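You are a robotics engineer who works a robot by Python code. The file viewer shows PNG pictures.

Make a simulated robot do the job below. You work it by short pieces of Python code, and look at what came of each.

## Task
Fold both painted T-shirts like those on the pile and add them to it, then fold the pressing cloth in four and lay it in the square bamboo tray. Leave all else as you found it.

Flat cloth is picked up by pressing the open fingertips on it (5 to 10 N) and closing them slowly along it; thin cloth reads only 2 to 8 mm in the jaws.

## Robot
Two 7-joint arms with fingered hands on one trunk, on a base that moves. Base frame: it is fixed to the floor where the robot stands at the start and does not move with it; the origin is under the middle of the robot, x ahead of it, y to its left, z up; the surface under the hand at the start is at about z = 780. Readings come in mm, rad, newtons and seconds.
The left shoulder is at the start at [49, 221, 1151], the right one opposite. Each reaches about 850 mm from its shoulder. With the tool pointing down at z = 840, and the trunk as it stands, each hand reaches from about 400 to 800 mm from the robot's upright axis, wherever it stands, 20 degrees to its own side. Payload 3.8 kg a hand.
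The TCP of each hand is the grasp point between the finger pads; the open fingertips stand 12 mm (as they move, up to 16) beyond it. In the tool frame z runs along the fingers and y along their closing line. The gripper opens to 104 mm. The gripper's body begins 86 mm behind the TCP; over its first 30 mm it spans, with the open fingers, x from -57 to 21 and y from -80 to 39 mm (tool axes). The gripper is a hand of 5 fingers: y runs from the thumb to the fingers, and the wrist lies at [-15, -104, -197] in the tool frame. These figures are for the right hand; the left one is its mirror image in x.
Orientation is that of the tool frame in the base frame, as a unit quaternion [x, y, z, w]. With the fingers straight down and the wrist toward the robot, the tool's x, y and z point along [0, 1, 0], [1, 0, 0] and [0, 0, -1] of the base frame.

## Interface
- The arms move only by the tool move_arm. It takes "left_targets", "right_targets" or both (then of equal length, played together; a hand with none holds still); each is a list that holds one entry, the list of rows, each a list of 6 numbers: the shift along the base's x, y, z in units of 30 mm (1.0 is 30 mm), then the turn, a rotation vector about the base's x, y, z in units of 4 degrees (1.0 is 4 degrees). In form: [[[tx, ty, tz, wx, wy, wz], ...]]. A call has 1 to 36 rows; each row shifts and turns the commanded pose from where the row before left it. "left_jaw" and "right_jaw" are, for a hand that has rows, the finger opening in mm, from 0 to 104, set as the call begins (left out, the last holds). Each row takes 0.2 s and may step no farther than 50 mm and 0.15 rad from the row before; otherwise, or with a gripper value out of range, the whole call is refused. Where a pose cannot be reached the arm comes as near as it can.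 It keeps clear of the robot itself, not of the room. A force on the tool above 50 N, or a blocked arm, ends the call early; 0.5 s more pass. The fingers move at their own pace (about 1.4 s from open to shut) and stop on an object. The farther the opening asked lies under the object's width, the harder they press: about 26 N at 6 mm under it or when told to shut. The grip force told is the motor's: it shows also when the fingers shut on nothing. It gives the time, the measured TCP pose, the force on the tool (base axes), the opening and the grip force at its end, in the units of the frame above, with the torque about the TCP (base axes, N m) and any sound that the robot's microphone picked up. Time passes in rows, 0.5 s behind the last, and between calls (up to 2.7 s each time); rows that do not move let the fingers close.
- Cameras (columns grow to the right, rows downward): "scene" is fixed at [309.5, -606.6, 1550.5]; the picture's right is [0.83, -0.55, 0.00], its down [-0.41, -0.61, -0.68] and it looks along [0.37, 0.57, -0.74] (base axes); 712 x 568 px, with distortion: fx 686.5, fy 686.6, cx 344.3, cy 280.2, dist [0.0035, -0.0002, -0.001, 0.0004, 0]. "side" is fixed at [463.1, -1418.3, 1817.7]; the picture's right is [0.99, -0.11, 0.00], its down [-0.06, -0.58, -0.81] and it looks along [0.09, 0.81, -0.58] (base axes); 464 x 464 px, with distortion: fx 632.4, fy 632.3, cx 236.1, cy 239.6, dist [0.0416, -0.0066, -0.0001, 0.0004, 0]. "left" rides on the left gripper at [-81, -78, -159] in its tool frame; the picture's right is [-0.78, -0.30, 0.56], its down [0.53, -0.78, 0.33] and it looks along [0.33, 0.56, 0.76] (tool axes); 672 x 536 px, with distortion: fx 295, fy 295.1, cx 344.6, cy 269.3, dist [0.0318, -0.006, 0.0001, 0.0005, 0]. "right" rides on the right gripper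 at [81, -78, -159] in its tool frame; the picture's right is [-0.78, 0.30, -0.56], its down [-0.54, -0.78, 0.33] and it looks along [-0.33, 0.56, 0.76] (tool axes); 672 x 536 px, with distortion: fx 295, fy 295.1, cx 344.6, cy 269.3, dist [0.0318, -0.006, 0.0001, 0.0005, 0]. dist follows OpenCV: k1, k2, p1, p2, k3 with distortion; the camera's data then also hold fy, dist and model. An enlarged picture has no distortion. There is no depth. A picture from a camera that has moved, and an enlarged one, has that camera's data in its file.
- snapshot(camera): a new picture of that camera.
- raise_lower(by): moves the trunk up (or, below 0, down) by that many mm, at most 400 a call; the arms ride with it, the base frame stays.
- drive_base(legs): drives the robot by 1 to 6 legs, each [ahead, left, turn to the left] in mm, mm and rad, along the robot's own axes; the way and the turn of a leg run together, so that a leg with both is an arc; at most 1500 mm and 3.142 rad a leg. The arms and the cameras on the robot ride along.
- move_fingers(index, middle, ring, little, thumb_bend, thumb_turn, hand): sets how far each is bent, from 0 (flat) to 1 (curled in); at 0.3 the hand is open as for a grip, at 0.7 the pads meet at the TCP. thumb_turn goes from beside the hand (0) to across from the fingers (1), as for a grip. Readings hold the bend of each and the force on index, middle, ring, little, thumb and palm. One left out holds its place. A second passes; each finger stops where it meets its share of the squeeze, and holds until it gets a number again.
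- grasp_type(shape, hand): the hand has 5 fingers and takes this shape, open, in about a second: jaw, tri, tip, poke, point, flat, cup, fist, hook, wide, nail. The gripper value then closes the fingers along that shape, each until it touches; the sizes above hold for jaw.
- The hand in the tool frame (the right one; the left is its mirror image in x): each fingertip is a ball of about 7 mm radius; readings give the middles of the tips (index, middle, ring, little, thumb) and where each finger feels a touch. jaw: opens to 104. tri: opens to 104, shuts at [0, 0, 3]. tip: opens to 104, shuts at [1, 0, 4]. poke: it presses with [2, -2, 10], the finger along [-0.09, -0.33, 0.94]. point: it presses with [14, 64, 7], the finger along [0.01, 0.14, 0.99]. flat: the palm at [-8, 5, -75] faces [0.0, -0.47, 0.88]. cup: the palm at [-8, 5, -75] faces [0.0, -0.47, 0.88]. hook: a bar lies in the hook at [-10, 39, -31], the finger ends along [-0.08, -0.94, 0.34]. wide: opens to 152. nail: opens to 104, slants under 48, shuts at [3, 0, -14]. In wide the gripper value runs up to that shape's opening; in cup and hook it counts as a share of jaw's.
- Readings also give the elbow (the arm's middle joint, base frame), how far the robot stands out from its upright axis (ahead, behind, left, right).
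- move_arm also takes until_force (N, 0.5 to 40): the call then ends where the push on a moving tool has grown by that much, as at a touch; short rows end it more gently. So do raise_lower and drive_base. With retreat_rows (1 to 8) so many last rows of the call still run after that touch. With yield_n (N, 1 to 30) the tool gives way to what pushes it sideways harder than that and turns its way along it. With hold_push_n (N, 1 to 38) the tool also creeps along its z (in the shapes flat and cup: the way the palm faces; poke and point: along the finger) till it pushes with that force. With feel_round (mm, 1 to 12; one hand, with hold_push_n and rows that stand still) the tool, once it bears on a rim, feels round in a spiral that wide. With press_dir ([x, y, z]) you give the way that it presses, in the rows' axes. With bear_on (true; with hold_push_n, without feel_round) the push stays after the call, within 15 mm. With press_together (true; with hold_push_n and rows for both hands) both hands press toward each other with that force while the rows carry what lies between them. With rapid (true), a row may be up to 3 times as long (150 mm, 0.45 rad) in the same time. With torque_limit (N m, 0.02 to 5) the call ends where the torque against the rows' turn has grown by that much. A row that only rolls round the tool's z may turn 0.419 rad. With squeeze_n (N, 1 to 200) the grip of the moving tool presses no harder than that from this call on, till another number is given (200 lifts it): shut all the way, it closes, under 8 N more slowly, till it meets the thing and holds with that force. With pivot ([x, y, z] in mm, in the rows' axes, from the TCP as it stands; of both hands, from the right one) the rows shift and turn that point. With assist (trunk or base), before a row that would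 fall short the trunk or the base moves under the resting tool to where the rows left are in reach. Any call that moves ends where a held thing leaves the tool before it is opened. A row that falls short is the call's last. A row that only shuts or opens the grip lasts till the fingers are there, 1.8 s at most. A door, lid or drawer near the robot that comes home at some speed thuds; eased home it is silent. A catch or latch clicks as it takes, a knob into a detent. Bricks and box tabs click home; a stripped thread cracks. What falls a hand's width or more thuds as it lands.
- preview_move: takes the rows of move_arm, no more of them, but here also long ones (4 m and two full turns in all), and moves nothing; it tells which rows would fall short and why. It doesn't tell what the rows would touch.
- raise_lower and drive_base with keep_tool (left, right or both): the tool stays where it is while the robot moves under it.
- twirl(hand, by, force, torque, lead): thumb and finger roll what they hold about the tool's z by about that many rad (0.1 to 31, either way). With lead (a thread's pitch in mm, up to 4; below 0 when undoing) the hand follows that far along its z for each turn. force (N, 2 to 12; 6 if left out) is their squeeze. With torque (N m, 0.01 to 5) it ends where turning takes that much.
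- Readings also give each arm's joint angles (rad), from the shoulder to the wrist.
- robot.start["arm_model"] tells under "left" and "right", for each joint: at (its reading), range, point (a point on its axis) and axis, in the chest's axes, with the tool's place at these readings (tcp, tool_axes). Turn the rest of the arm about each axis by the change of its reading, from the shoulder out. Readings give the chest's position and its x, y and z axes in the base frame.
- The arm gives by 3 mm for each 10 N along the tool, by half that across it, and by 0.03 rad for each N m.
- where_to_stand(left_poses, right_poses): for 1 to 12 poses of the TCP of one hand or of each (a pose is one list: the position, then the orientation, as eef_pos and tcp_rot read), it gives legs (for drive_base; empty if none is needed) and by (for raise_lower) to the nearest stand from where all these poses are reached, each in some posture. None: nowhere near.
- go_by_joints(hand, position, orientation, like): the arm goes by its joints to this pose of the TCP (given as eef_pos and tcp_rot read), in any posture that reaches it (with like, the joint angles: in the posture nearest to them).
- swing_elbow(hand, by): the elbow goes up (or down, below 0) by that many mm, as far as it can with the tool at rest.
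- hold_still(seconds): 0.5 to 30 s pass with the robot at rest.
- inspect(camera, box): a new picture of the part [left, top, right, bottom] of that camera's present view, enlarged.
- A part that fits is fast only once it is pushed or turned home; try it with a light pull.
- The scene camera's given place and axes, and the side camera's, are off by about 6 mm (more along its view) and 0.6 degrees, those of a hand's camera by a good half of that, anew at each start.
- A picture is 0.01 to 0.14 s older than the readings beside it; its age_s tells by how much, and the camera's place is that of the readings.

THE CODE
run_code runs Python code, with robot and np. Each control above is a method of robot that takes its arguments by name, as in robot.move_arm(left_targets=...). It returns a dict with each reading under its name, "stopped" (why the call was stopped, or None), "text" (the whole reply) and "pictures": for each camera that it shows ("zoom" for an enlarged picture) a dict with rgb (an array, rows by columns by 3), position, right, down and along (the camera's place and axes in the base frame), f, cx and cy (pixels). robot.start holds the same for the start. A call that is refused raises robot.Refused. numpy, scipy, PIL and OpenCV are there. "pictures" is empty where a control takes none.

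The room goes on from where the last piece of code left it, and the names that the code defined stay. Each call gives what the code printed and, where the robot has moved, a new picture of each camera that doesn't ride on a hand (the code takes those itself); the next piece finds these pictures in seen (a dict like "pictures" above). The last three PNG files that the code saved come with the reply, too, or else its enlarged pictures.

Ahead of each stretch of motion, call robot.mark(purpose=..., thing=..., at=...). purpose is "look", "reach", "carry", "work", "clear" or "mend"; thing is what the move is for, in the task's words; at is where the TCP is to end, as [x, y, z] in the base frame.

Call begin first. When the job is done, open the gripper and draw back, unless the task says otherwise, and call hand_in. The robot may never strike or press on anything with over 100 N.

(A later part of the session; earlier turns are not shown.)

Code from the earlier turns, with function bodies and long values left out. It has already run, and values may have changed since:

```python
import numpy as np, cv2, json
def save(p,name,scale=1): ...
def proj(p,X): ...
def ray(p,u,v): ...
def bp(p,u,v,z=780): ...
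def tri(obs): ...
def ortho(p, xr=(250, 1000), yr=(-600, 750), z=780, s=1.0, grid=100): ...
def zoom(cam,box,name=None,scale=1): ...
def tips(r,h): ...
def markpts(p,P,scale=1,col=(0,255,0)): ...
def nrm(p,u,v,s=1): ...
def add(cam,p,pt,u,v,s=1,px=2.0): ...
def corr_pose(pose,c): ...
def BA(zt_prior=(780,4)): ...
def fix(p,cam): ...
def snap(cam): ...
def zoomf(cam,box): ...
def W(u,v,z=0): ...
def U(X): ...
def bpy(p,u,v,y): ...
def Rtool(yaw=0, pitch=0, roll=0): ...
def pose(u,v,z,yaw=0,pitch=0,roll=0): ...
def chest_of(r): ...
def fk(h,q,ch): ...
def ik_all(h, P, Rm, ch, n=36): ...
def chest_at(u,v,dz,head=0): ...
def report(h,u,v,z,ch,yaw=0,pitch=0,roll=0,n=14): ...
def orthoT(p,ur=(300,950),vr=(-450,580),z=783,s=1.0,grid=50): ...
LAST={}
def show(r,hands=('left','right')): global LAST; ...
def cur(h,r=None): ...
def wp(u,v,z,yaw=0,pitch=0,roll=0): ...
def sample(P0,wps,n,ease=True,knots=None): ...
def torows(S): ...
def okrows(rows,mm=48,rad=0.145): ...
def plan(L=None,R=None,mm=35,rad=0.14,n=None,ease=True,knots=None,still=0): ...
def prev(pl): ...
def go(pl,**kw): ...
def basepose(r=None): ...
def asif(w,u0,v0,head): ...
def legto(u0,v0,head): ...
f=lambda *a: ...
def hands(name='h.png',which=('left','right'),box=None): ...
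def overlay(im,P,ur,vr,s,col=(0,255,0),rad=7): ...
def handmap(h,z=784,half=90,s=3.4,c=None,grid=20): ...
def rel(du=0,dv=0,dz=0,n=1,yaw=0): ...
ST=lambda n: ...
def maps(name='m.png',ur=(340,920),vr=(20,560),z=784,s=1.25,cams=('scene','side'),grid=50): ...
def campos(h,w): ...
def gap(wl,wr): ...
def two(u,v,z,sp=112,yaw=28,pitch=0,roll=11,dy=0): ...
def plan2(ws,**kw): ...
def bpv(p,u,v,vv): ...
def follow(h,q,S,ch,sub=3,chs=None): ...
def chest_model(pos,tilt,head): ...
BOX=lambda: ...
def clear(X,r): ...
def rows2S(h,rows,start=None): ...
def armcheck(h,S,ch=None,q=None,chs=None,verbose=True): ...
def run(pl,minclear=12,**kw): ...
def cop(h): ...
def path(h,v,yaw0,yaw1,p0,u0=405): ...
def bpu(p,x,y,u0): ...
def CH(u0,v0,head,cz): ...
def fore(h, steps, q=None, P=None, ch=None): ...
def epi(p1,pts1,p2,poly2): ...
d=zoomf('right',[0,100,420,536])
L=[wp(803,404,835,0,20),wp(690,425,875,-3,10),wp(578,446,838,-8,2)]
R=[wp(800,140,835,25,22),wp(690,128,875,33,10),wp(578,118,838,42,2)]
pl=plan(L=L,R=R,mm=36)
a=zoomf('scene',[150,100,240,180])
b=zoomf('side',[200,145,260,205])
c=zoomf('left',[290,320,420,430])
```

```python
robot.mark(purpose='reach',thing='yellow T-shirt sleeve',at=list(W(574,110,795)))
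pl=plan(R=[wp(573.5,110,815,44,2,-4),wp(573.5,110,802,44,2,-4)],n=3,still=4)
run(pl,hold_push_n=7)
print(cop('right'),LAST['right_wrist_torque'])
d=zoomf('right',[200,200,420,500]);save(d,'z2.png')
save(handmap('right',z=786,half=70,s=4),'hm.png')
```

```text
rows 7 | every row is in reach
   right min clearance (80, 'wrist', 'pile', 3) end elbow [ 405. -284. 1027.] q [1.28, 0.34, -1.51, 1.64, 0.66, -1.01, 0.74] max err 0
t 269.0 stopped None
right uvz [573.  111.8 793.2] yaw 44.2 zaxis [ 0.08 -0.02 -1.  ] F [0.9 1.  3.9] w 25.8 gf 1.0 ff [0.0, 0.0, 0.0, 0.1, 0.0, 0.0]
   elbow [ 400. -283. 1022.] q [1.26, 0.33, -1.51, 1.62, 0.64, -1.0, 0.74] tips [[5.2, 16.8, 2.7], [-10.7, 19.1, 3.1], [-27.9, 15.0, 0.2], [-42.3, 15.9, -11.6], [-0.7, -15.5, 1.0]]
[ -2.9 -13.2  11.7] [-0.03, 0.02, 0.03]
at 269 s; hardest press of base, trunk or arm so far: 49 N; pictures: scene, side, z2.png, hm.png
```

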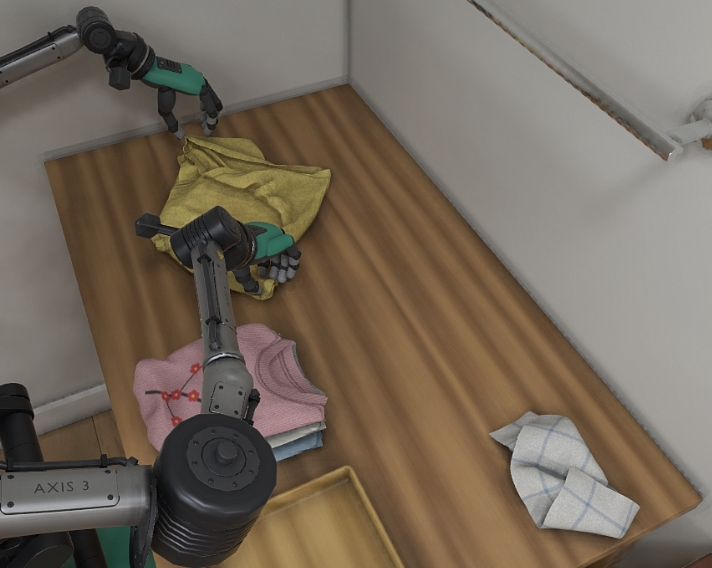

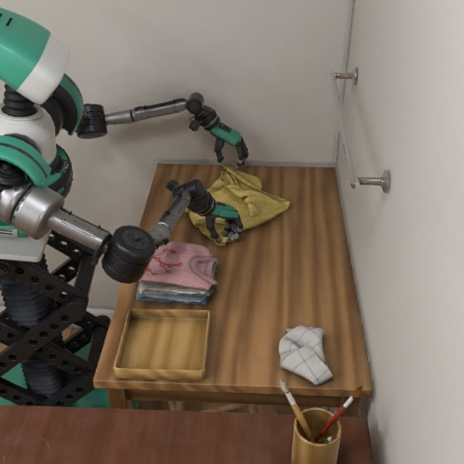

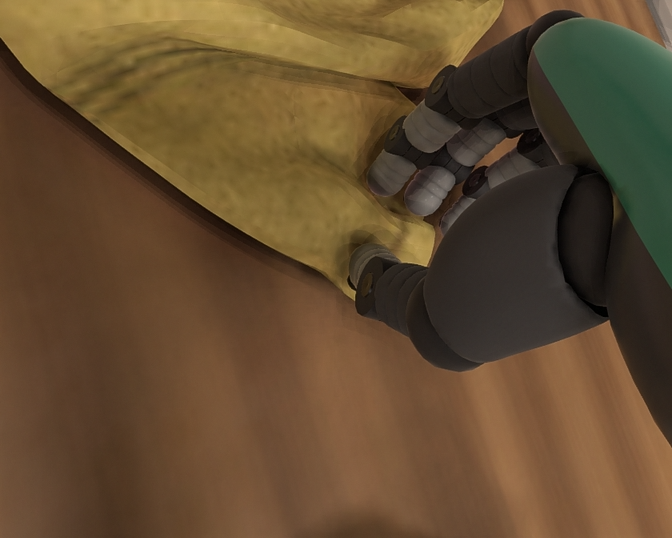

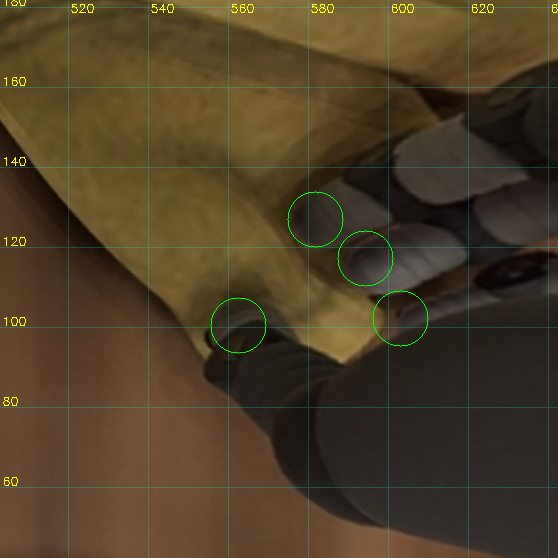

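```python
r=robot.move_arm(right_targets=[rel(2,2,0,1)+ST(5)],right_jaw=0,hold_push_n=7);show(r,['right'])
print(cop('right'))
d=zoomf('right',[255,250,395,420]);save(d,'z2.png')
b=zoomf('side',[200,205,260,255]);save(b,'z3.png')
```

```text
t 271.0 stopped None
right uvz [573.6 113.4 793. ] yaw 44.2 zaxis [ 0.08 -0.02 -1.  ] F [-0.9 -0.6  7.2] w 6.4 gf 26.2 ff [0.1, 0.0, 0.0, 0.0, 0.0, 0.1]
   elbow [ 404. -280. 1021.] q [1.26, 0.32, -1.51, 1.61, 0.64, -0.99, 0.74] tips [[4.3, 11.4, 3.7], [-11.1, 9.6, 2.6], [-28.0, 4.2, 0.1], [-42.7, 7.0, -12.4], [0.6, -3.5, -0.3]]
[10.2 11.7 11.9]
at 272 s; hardest press of base, trunk or arm so far: 49 N; pictures: scene, side, z2.png, z3.png
```

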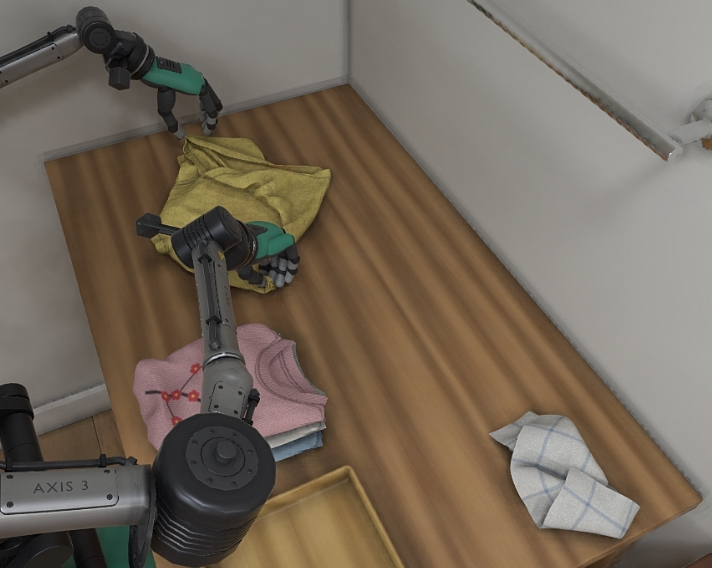

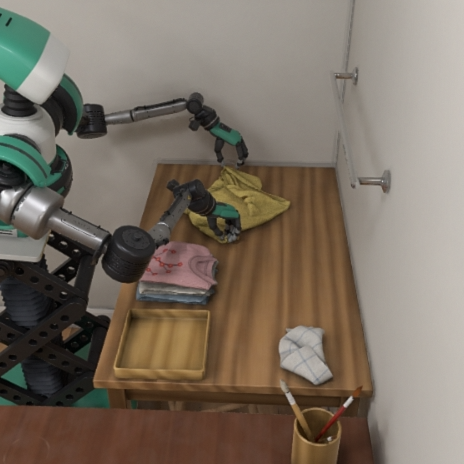

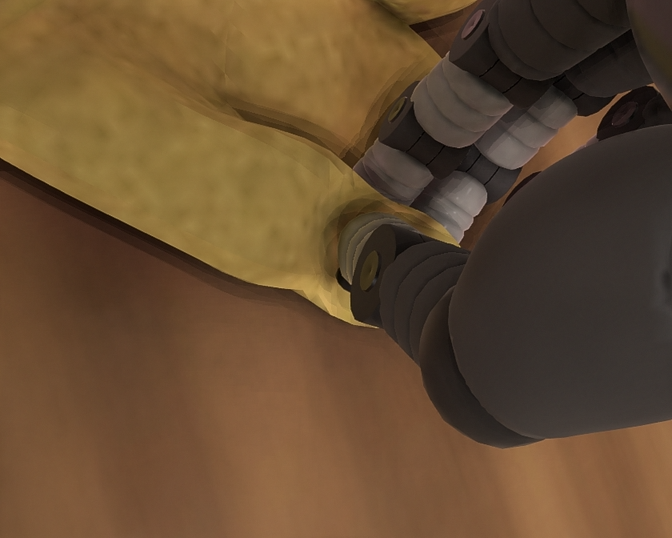

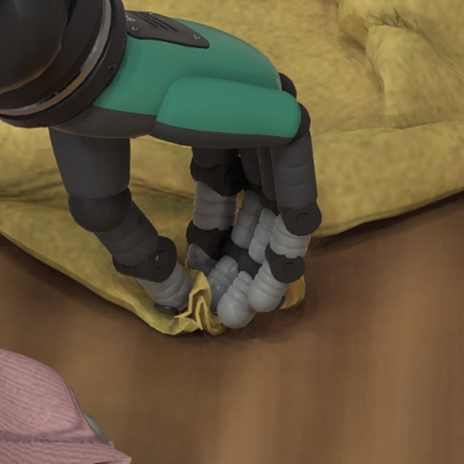

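```python
robot.mark(purpose='mend',thing='yellow T-shirt',at=list(W(808,395,812)))
L=[wp(640,432,885,-5,8),wp(745,410,875,0,16),wp(808,395,814,0,20)]
R=[wp(555,103,830,42,2,-3),wp(510,80,842,38,2,-3),wp(478,66,832,35,2,-3)]
pl=plan(L=L,R=R,mm=30,knots=[0,.3,.68,1]);run(pl,minclear=22)
maps('m.png',ur=(380,860),vr=(20,520),z=786,s=1.4,cams=('scene','side'),grid=50);hands()
```

```text
rows 14 | every row is in reach
   left min clearance (47, 'wrist', 'left wall', 1) end elbow [323. 334. 991.] q [1.01, 0.42, -0.32, 0.74, 0.8, -0.6, -0.34] max err 0
   right min clearance (77, 'wrist', 'pile', 1) end elbow [ 388. -331. 1018.] q [1.22, 0.5, -1.51, 2.1, 0.49, -1.33, 1.07] max err 0
t 275.0 stopped None
left uvz [806.7 395.3 813.8] yaw -0.0 zaxis [ 0.34 -0.   -0.94] F [-1.5 -0.7  0. ] w 30.4 gf 0.0 ff [0.0, 0.0, 0.0, 0.0, 0.0, 0.1]
   elbow [320. 334. 991.] q [1.01, 0.43, -0.31, 0.74, 0.8, -0.6, -0.34] tips [[-6.1, 22.3, 3.9], [11.4, 21.2, 3.4], [28.0, 22.8, 0.8], [42.2, 24.6, -11.4], [-1.0, -24.7, 2.6]]
right uvz [478.8  64.4 827.6] yaw 35.1 zaxis [ 0.05 -0.03 -1.  ] F [ 0.4  1.8 -0.1] w 3.9 gf 25.8 ff [0.0, 0.1, 0.0, 0.0, 0.0, 0.1]
   elbow [ 388. -332. 1017.] q [1.21, 0.5, -1.5, 2.09, 0.5, -1.32, 1.06] tips [[0.9, 10.8, 4.5], [-12.3, 8.6, 4.5], [-28.2, 2.9, 0.4], [-43.2, 4.5, -11.6], [-1.0, -3.3, 0.1]]
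at 275 s; hardest press of base, trunk or arm so far: 49 N; pictures: scene, side, m.png, h.png
```

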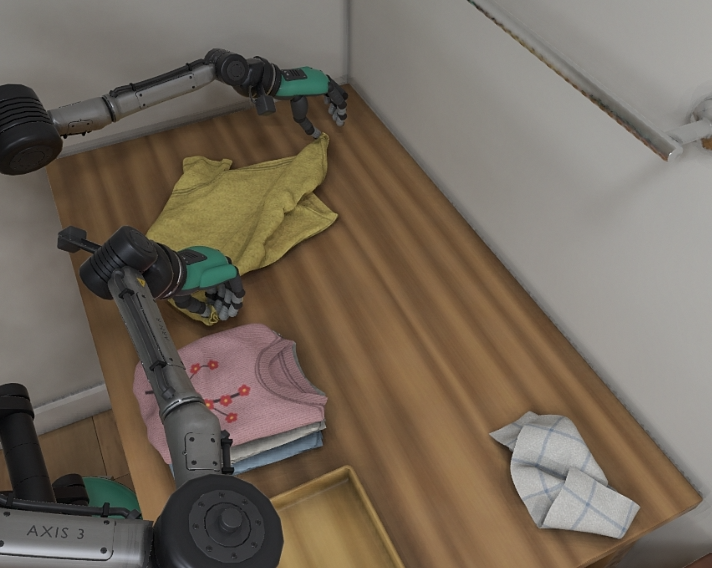

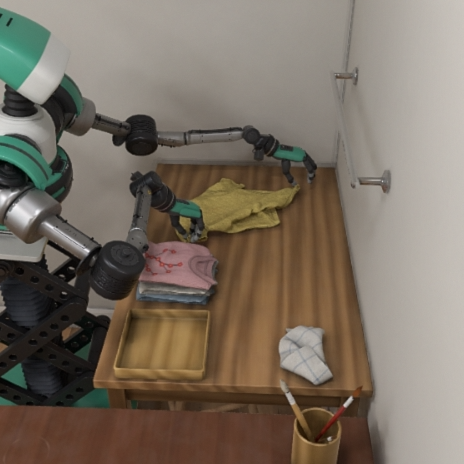

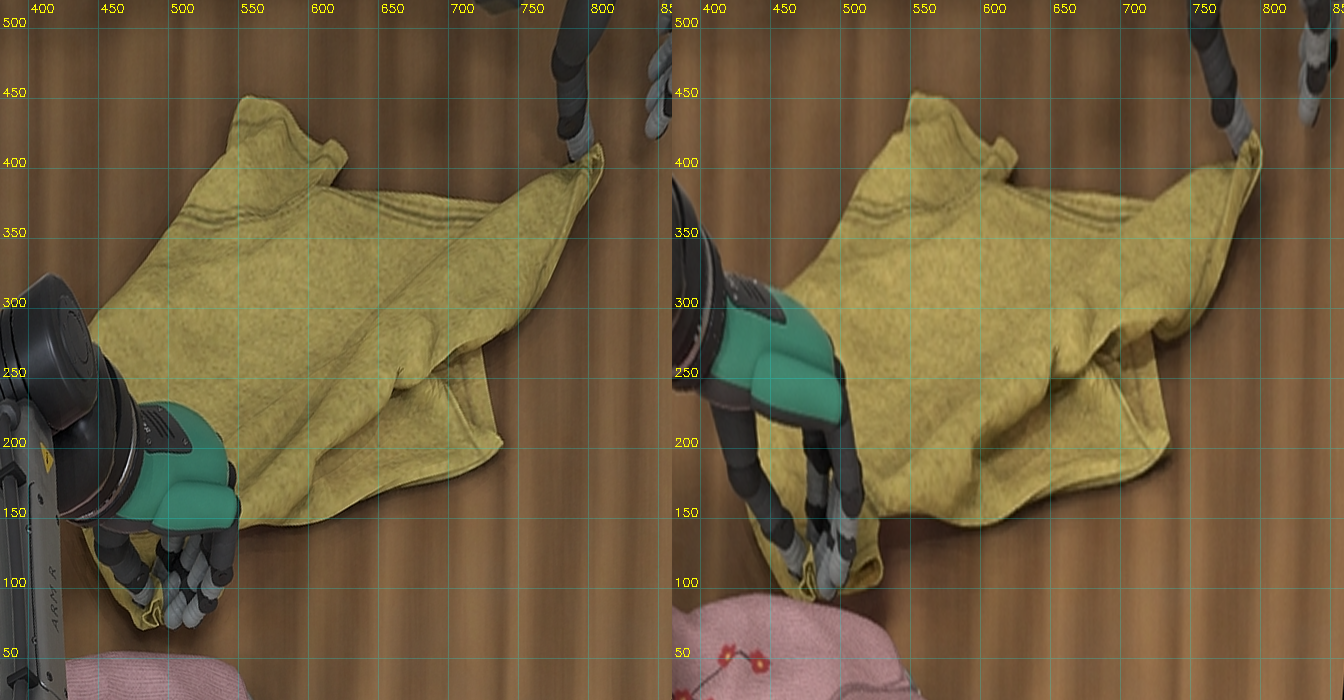

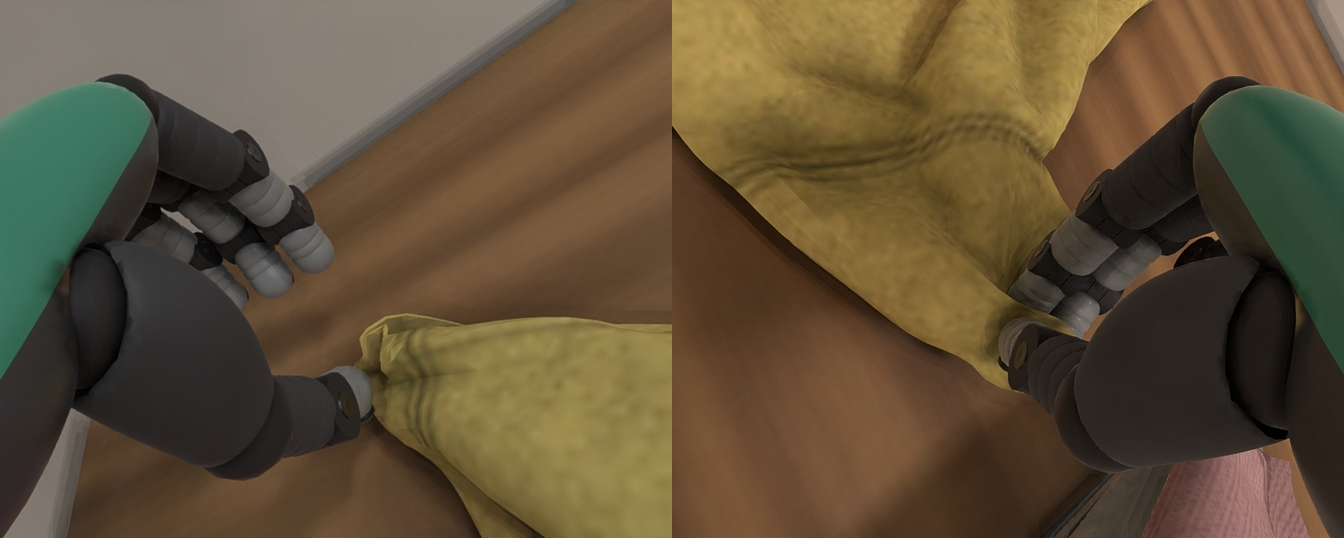

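```python
robot.mark(purpose='clear',thing='yellow T-shirt',at=list(W(815,398,818)))
r=robot.move_arm(left_targets=[rel(8,4,4,1)+ST(3)],left_jaw=70);show(r)
a=zoomf('scene',[270,90,370,190]);save(a,'z1.png');hands()
```

```text
t 276.6 stopped None
left uvz [815.1 398.7 817.9] yaw 0.1 zaxis [ 0.34 -0.   -0.94] F [-1.3 -0.7  0.4] w 71.9 gf 0.0 ff [0.1, 0.0, 0.0, 0.1, 0.0, 0.0]
   elbow [332. 332. 998.] q [1.06, 0.41, -0.31, 0.66, 0.83, -0.59, -0.4] tips [[-6.1, 42.3, 3.7], [10.6, 43.0, 4.0], [28.2, 41.9, 0.3], [41.6, 43.6, -12.8], [-0.4, -47.8, 2.4]]
right uvz [478.6  64.6 827.8] yaw 35.2 zaxis [ 0.05 -0.03 -1.  ] F [ 0.9  1.4 -0.9] w 3.9 gf 26.3 ff [0.0, 0.1, 0.0, 0.0, 0.0, 0.0]
   elbow [ 389. -332. 1016.] q [1.22, 0.5, -1.5, 2.09, 0.5, -1.32, 1.06] tips [[0.9, 10.8, 4.5], [-12.3, 8.6, 4.5], [-28.2, 2.9, 0.4], [-43.2, 4.5, -11.6], [-1.0, -3.3, 0.1]]
at 277 s; hardest press of base, trunk or arm so far: 49 N; pictures: scene, side, z1.png, h.png
```

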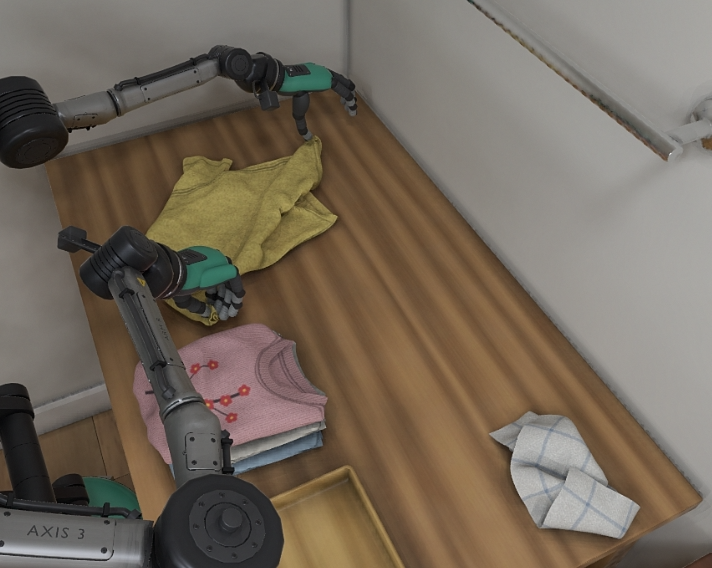

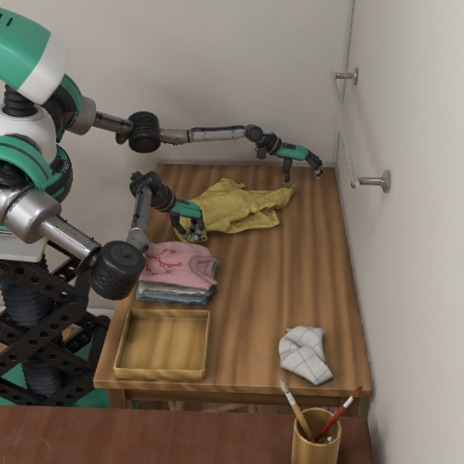

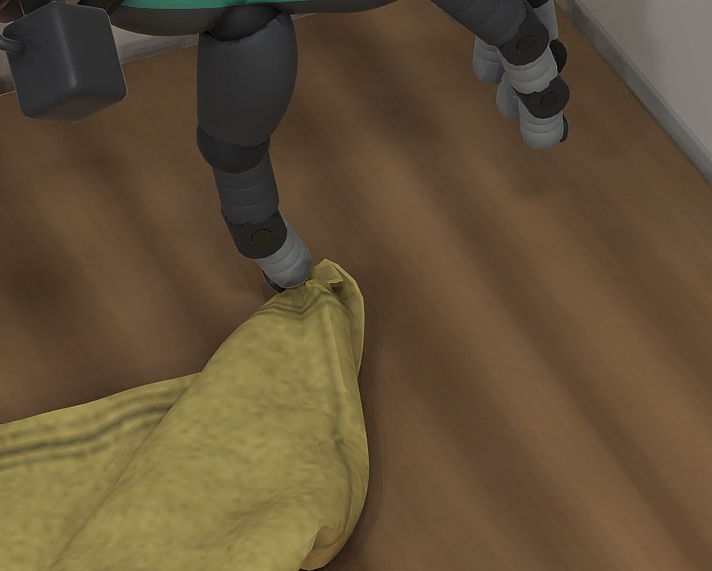

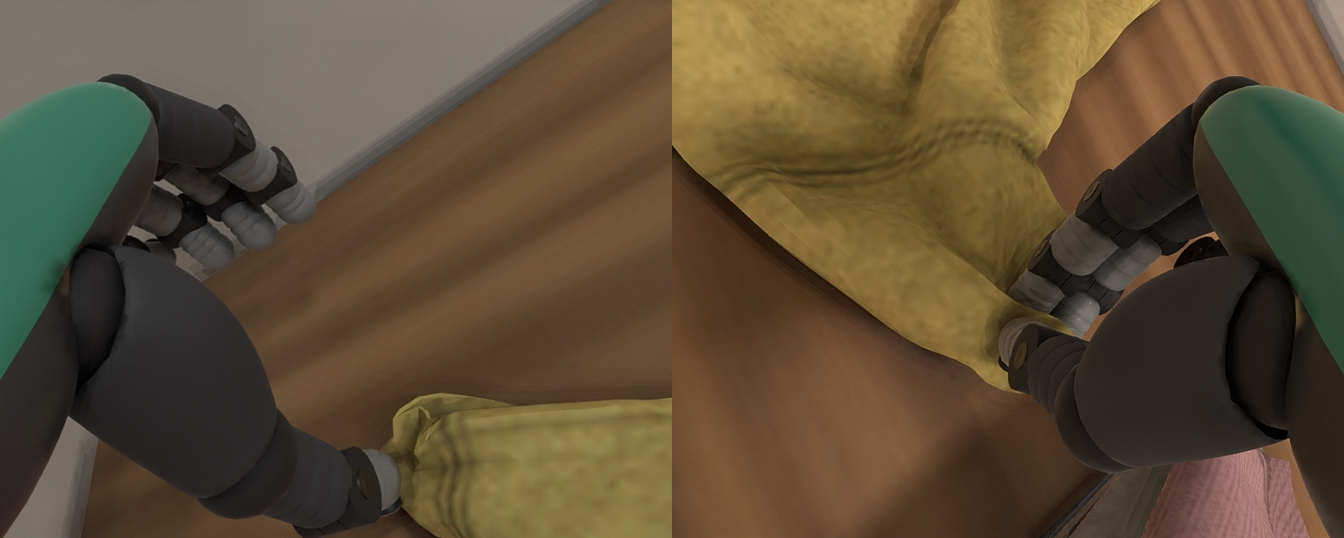

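```python
robot.mark(purpose='mend',thing='yellow T-shirt snagged on the thumb',at=list(W(818,440,835)))
pl={'left_targets':[rel(3,42,18,6)]}
run(pl,until_force=7,minclear=20);show(LAST,['right'])
a=zoomf('scene',[260,80,360,180]);save(a,'z1.png');hands()
```

```text
rows 6 | every row is in reach
   left min clearance (64, 'wrist', 'left wall', 6) end elbow [ 353.  332. 1044.] q [1.24, 0.4, -0.26, 0.38, 0.98, -0.58, -0.67] max err 0
t 278.9 stopped None
left uvz [817.4 440.2 835.7] yaw 0.2 zaxis [ 0.34 -0.   -0.94] F [-3.2 -3.5 -0.5] w 71.1 gf 0.1 ff [0.0, 0.0, 0.0, 0.1, 0.0, 0.0]
   elbow [ 355.  331. 1042.] q [1.23, 0.41, -0.26, 0.39, 0.97, -0.59, -0.67] tips [[-6.1, 42.3, 3.7], [10.6, 43.0, 4.0], [28.2, 41.9, 0.3], [41.6, 43.6, -12.8], [-1.0, -44.6, 3.0]]
t 278.9 stopped None
right uvz [480.3  64.6 827.2] yaw 35.3 zaxis [ 0.05 -0.03 -1.  ] F [ 2.1  2.9 -0.1] w 3.9 gf 26.1 ff [0.1, 0.0, 0.0, 0.1, 0.1, 0.0]
   elbow [ 389. -328. 1014.] q [1.22, 0.5, -1.5, 2.08, 0.5, -1.32, 1.06] tips [[0.9, 10.8, 4.5], [-12.3, 8.6, 4.5], [-28.2, 2.9, 0.4], [-43.2, 4.5, -11.6], [-1.0, -3.3, 0.1]]
at 281 s; hardest press of base, trunk or arm so far: 49 N; pictures: scene, side, z1.png, h.png
```

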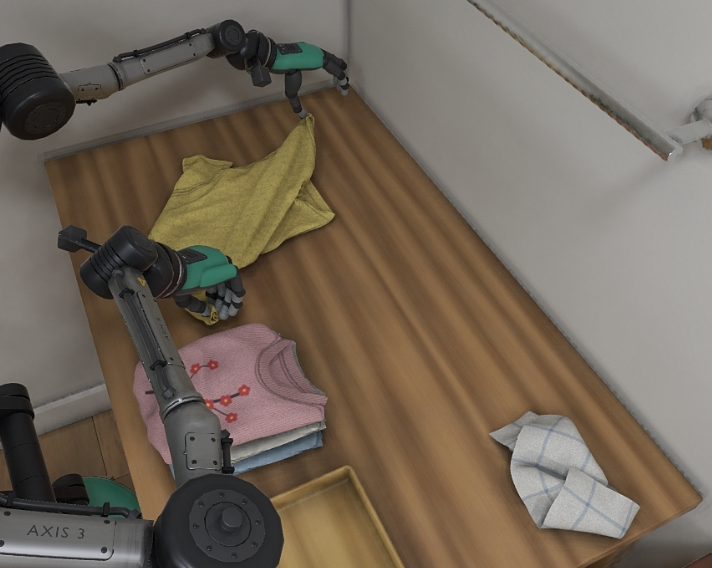

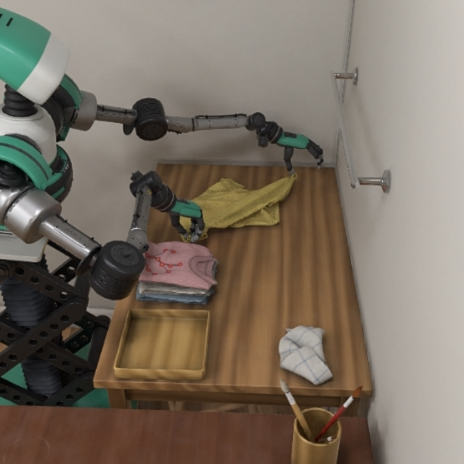

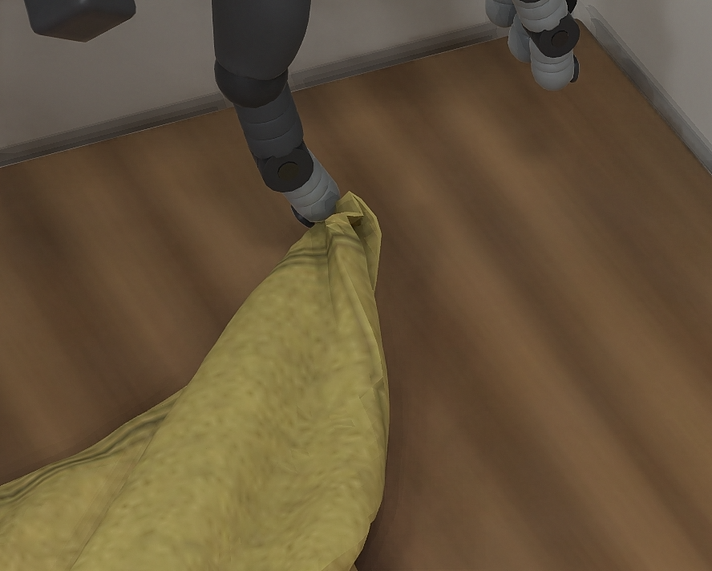

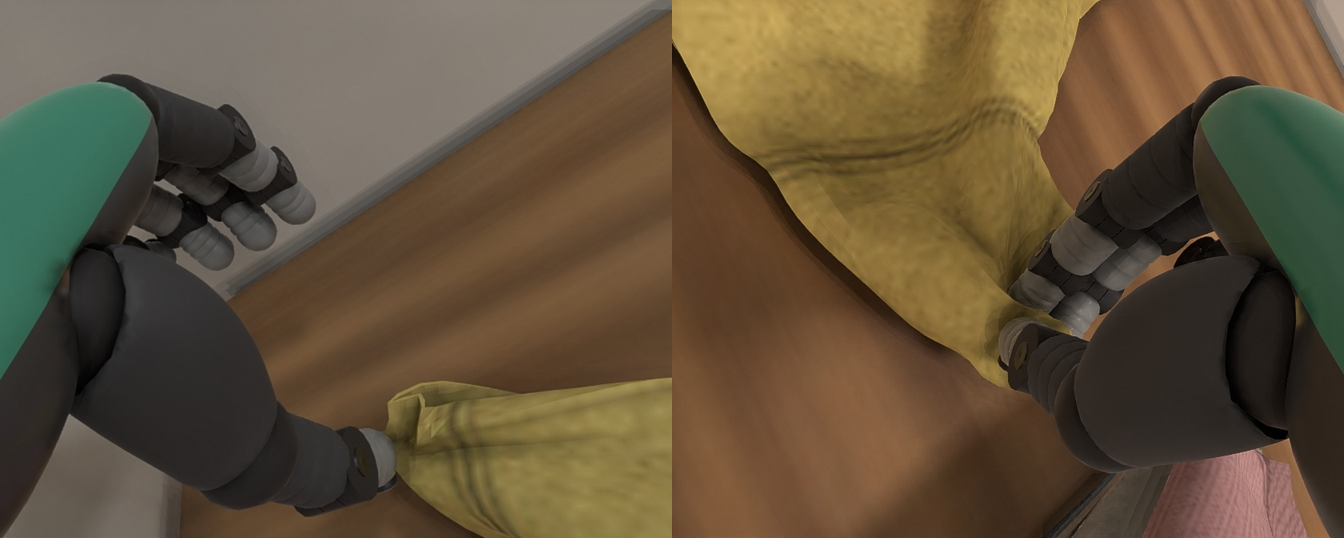

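```python
for yaw,p,u,v,z in[(-35,20,790,440,860),(-45,10,770,440,880),(-30,25,805,440,850)]:
    w=wp(u,v,z,yaw,p);pl=plan(L=[w],n=8);prev(pl);armcheck('left',rows2S('left',pl['left_targets'][0]))
    th=w[0]+w[1].apply([0,-23,3]);print(U(th).round(),np.linalg.norm(th-cur('right')[0]).round())
th=tips(LAST,'left')[4];print(U(th).round(),np.linalg.norm(th-cur('right')[0]).round())
c=zoomf('left',[340,400,440,510]);save(c,'z3.png');b=zoomf('side',[270,150,320,200]);save(b,'z2.png')
```

```text
rows 8 | left hand would fall short: row 3, 4, 5, 6, 7 (row 3: the arm is stretched; short by 4.0 mm and 0.087 rad; the last pose is in reach with the trunk moved by -100.0 mm; with assist the robot looks for a place from which the rows are in reach)
   left min clearance (4, 'wrist', 'left wall', 7) end elbow [ 353.  352. 1075.] q [1.34, 0.45, -0.06, 0.22, 1.17, -1.05, -1.33] max err 32
[773. 452. 849.] 486.0
rows 8 | left hand would fall short: row 2, 3, 4, 5, 6, 7, 8 (row 2: the arm is stretched; short by 3.0 mm and 0.035 rad; the last pose is in reach with the trunk moved by -150.0 mm; with assist the robot looks for a place from which the rows are in reach)
   left min clearance (2, 'wrist', 'left wall', 8) end elbow [ 354.  354. 1085.] q [1.38, 0.46, -0.02, 0.25, 0.96, -1.25, -1.33] max err 46
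[754. 456. 873.] 480.0
rows 8 | left hand would fall short: row 3, 4, 5, 6, 7 (row 3: the arm is stretched; short by 2.0 mm and 0.087 rad; the last pose is in reach with the trunk moved by -200.0 mm; with assist the robot looks for a place from which the rows are in reach)
   left min clearance (7, 'wrist', 'left wall', 8) end elbow [ 351.  353. 1071.] q [1.33, 0.49, -0.41, 0.23, 1.59, -0.93, -1.33] max err 30
[788. 450. 838.] 493.0
[776. 439. 818.] 477.0
at 286 s; hardest press of base, trunk or arm so far: 49 N; pictures: scene, side, z3.png, z2.png
```

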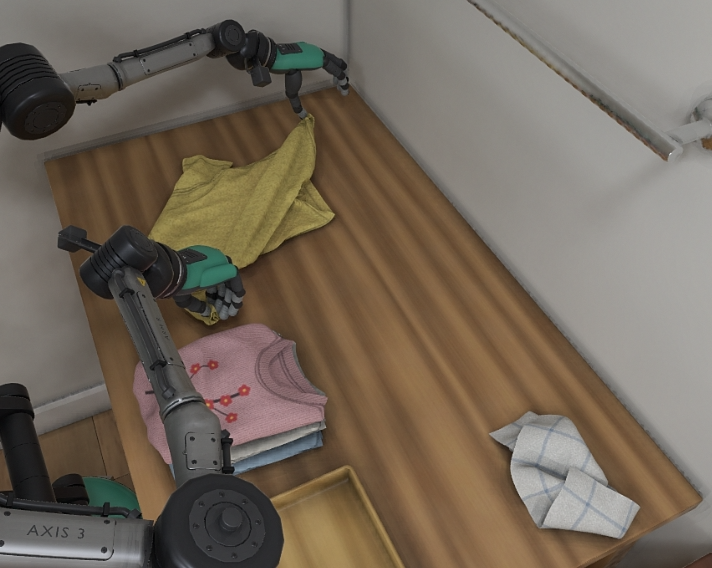

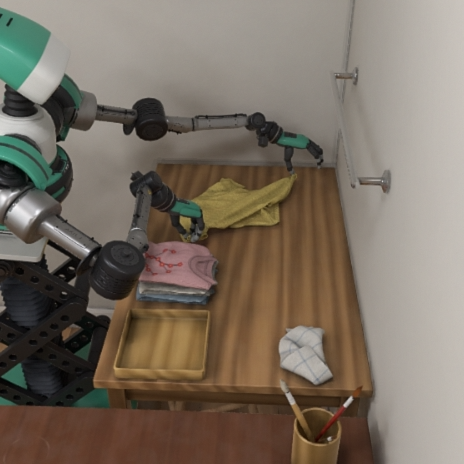

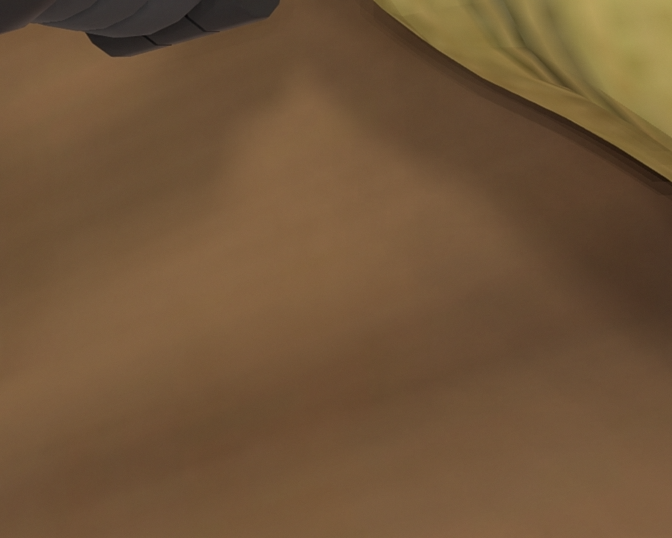

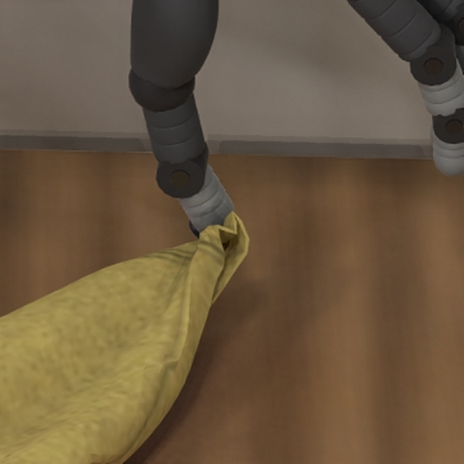

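```python
r=robot.move_arm(left_targets=[ST(5)],left_jaw=16);show(r)
a=zoomf('scene',[260,80,360,180]);save(a,'z1.png')
```

```text
t 289.1 stopped None
left uvz [817.7 438.9 835. ] yaw 0.2 zaxis [ 0.34 -0.   -0.94] F [-3.4 -5.4 -0.9] w 13.9 gf 0.1 ff [0.0, 0.0, 0.0, 0.1, 0.0, 0.0]
   elbow [ 355.  331. 1042.] q [1.23, 0.41, -0.26, 0.39, 0.97, -0.59, -0.67] tips [[-6.5, 15.1, 4.6], [11.3, 15.4, 3.2], [28.0, 16.1, 2.1], [41.9, 16.8, -11.7], [0.5, -17.4, 4.3]]
right uvz [480.2  66.3 828.9] yaw 35.2 zaxis [ 0.05 -0.02 -1.  ] F [4.3 4.4 0.4] w 3.8 gf 25.7 ff [0.1, 0.0, 0.0, 0.0, 0.0, 0.1]
   elbow [ 389. -328. 1014.] q [1.22, 0.5, -1.5, 2.08, 0.5, -1.32, 1.06] tips [[0.9, 10.8, 4.5], [-12.3, 8.6, 4.5], [-28.2, 2.9, 0.4], [-43.2, 4.5, -11.6], [-1.0, -3.3, 0.1]]
at 289 s; hardest press of base, trunk or arm so far: 49 N; pictures: scene, side, z1.png
```

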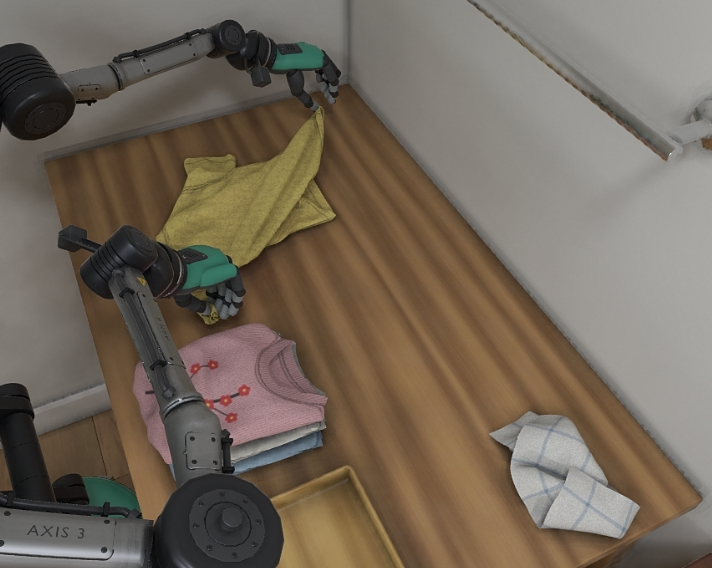

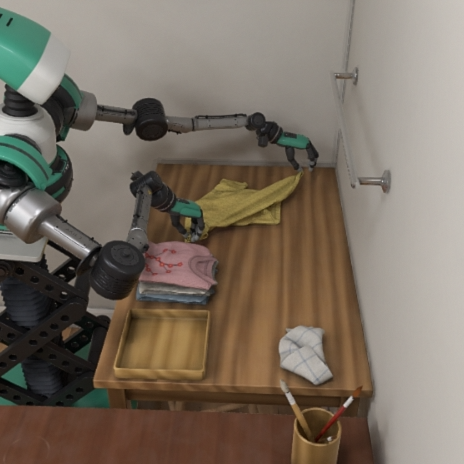

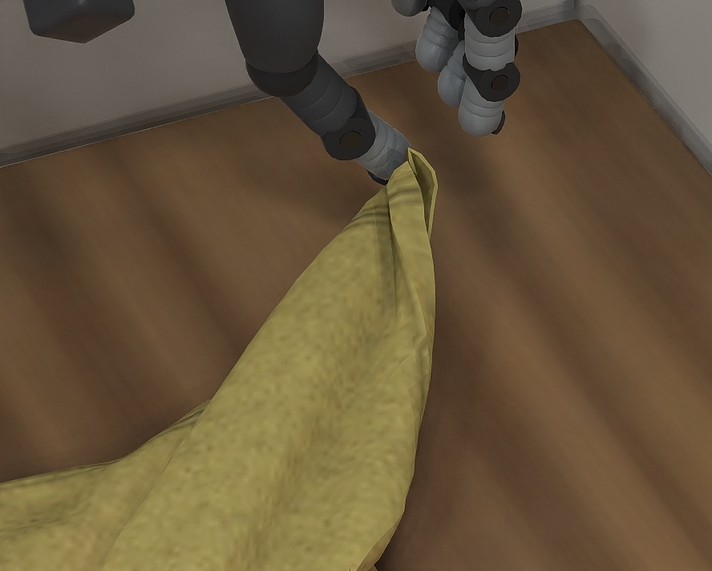

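```python
r=robot.move_arm(left_targets=[rel(-8,-14,-8,2)+ST(3)],left_jaw=0,squeeze_n=9);show(r)
a=zoomf('scene',[260,80,360,180]);save(a,'z1.png')
r=robot.move_arm(left_targets=[ST(4)],left_jaw=50,squeeze_n=200);show(r)
a=zoomf('scene',[260,80,360,180]);save(a,'z2.png')
```

```text
t 290.8 stopped None
left uvz [811.1 426.6 828.3] yaw 0.1 zaxis [ 0.34 -0.   -0.94] F [-3.4 -2.4  0. ] w 0.0 gf 8.8 ff [0.0, 0.0, 0.0, 0.1, 0.0, 0.0]
   elbow [ 331.  340. 1016.] q [1.1, 0.44, -0.28, 0.6, 0.9, -0.61, -0.51] tips [[-6.0, -0.2, 2.8], [10.7, -0.6, 2.9], [27.5, -0.6, 1.4], [43.0, 2.6, -12.0], [-2.5, -11.4, 3.2]]
right uvz [480.   64.  827.8] yaw 35.1 zaxis [ 0.05 -0.03 -1.  ] F [ 1.9  3.1 -1.5] w 3.8 gf 26.2 ff [0.0, 0.0, 0.1, 0.0, 0.0, 0.0]
   elbow [ 389. -328. 1014.] q [1.22, 0.5, -1.5, 2.08, 0.5, -1.32, 1.06] tips [[0.9, 10.8, 4.5], [-12.3, 8.6, 4.5], [-28.2, 2.9, 0.4], [-43.2, 4.5, -11.6], [-1.0, -3.3, 0.1]]
t 292.8 stopped None
left uvz [811.1 426.7 828.1] yaw 0.1 zaxis [ 0.34 -0.   -0.94] F [-2.  -1.7 -0.2] w 49.6 gf 0.2 ff [0.0, 0.0, 0.0, 0.0, 0.0, 0.0]
   elbow [ 331.  340. 1016.] q [1.1, 0.44, -0.28, 0.6, 0.9, -0.61, -0.5] tips [[-6.2, 31.8, 3.9], [10.9, 31.7, 4.0], [27.8, 32.2, -0.2], [43.2, 34.5, -11.9], [0.2, -33.1, 3.1]]
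right uvz [479.8  63.7 827.6] yaw 35.3 zaxis [ 0.05 -0.03 -1.  ] F [ 1.   2.5 -0.2] w 3.8 gf 25.8 ff [0.0, 0.0, 0.1, 0.1, 0.0, 0.0]
   elbow [ 385. -333. 1016.] q [1.22, 0.5, -1.5, 2.08, 0.5, -1.32, 1.06] tips [[0.9, 10.8, 4.5], [-12.3, 8.6, 4.5], [-28.2, 2.9, 0.4], [-43.2, 4.5, -11.6], [-1.0, -3.3, 0.1]]
at 293 s; hardest press of base, trunk or arm so far: 49 N; pictures: scene, side, z1.png, z2.png
```

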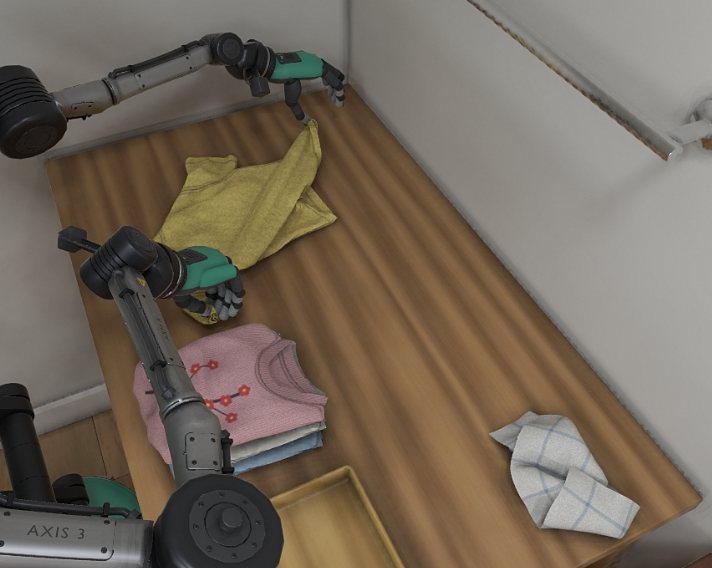

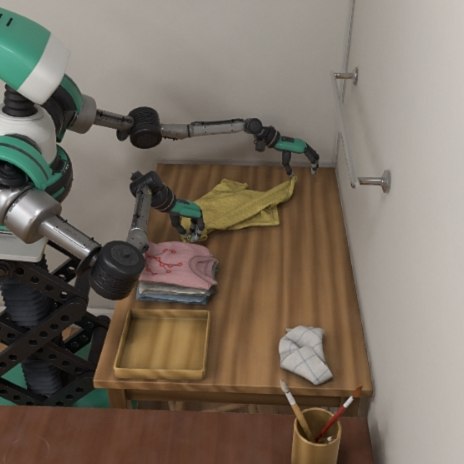

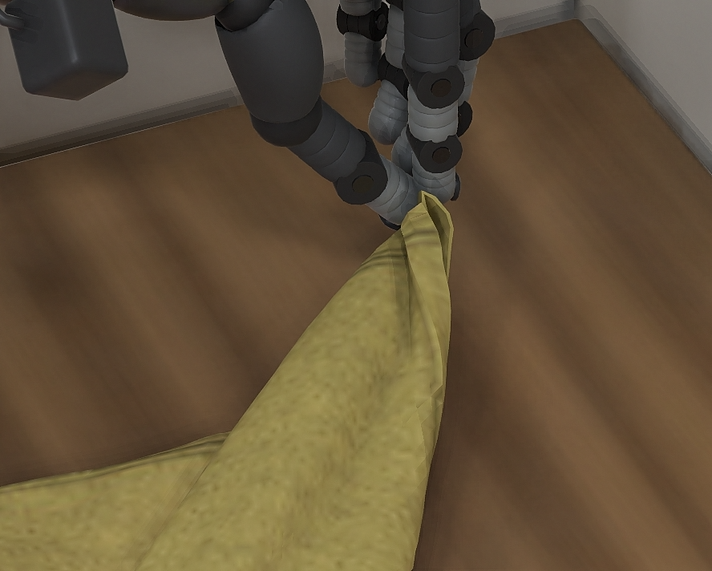

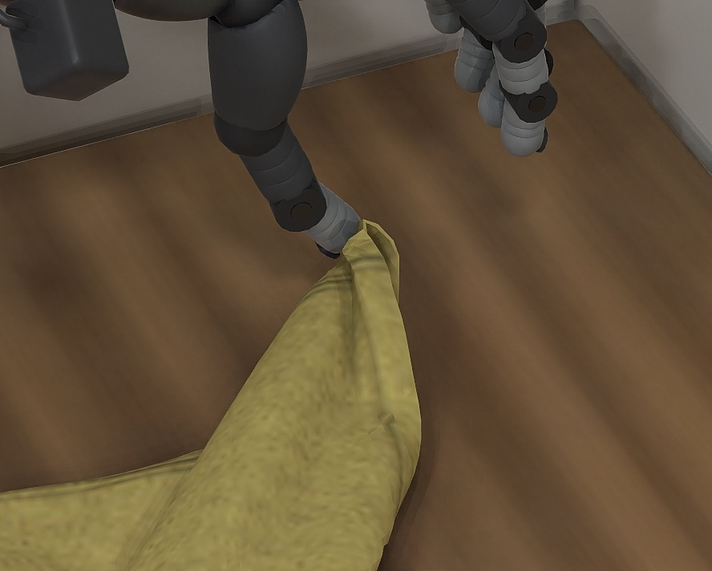

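```python
p=snap('left');th=tips(LAST,'left')[4];uv=proj(p,th[None])[0];print(uv)
c=zoomf('left',[int(uv[0]-50),int(uv[1]-50),int(uv[0]+62),int(uv[1]+40)]);save(c,'z1.png')
p=snap('scene');uv=proj(p,th[None])[0];a=zoomf('scene',[int(uv[0]-25),int(uv[1]-20),int(uv[0]+25),int(uv[1]+20)]);save(a,'z2.png')
p=snap('right');uv=proj(p,th[None])[0];print(uv)
try:
    d=zoomf('right',[int(uv[0]-30),max(0,int(uv[1]-24)),int(uv[0]+30),max(48,int(uv[1]+24))]);save(d,'z3.png')
except Exception as e: print(e)
```

```text
[367.36276041 365.4764335 ]
[364.30989259 -10.42557924]
at 293 s; hardest press of base, trunk or arm so far: 49 N; pictures: z1.png, z2.png, z3.png
```

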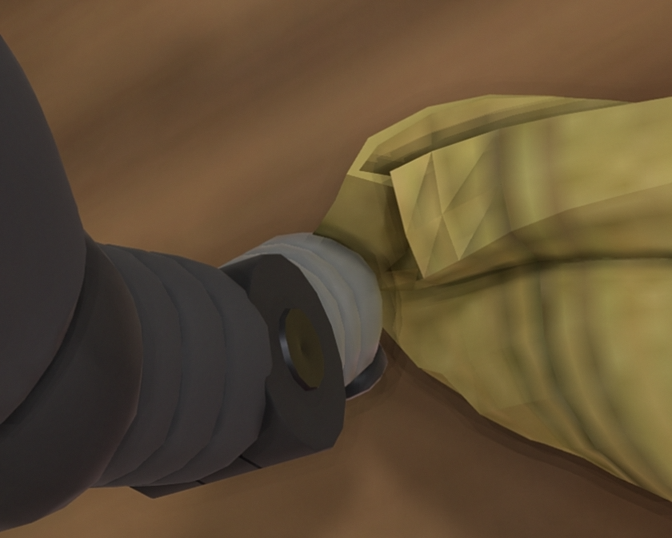

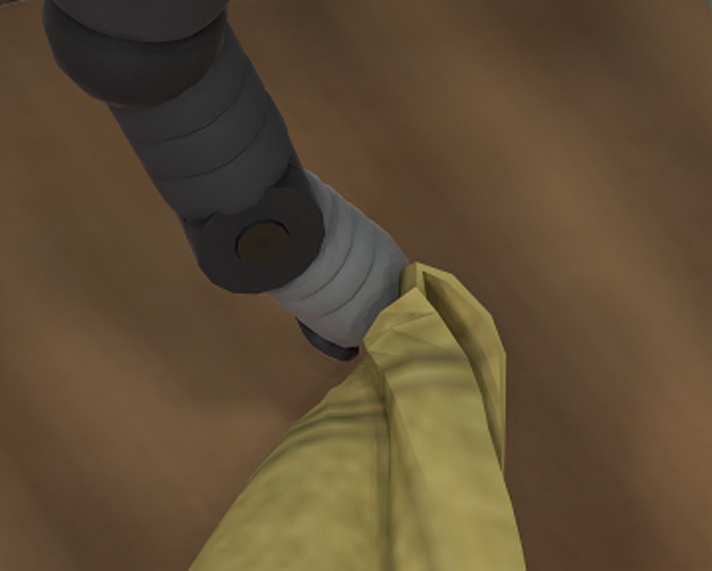

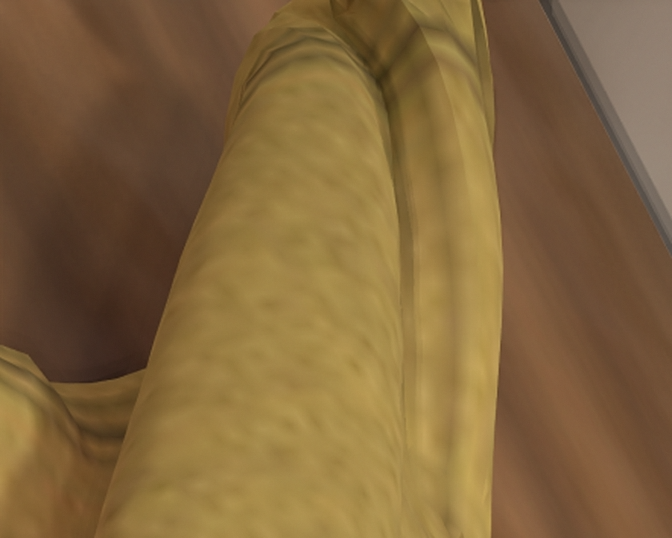

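```python
robot.mark(purpose='mend',thing='yellow T-shirt snagged on the thumb',at=list(W(690,385,820)))
pl=plan(L=[wp(770,408,880,0,12),wp(715,392,870,0,4),wp(680,385,822,0,-6)],mm=30)
run(pl,left_jaw=14,minclear=22)
a=zoomf('scene',[200,100,340,210]);save(a,'z1.png');c=zoomf('left',[230,130,500,400]);save(c,'z2.png')
save(handmap('left',z=800,half=70,s=4),'hm.png')
```

```text
rows 9 | every row is in reach
   left min clearance (82, 'wrist', 'left wall', 1) end elbow [272. 383. 978.] q [0.85, 0.63, -0.36, 1.24, 0.73, -1.25, 0.01] max err 0
t 295.0 stopped None
left uvz [680.  384.9 821.4] yaw -0.2 zaxis [-0.1  -0.   -0.99] F [-0.6 -0.1  0.4] w 13.4 gf 0.1 ff [0.1, 0.1, 0.0, 0.0, 0.0, 0.0]
   elbow [271. 384. 980.] q [0.84, 0.65, -0.37, 1.25, 0.74, -1.24, 0.01] tips [[-5.8, 13.8, 4.3], [10.5, 13.9, 4.1], [27.8, 15.3, -0.1], [42.8, 16.6, -11.8], [-0.3, -14.6, 2.6]]
at 295 s; hardest press of base, trunk or arm so far: 49 N; pictures: scene, side, z1.png, z2.png, hm.png
```

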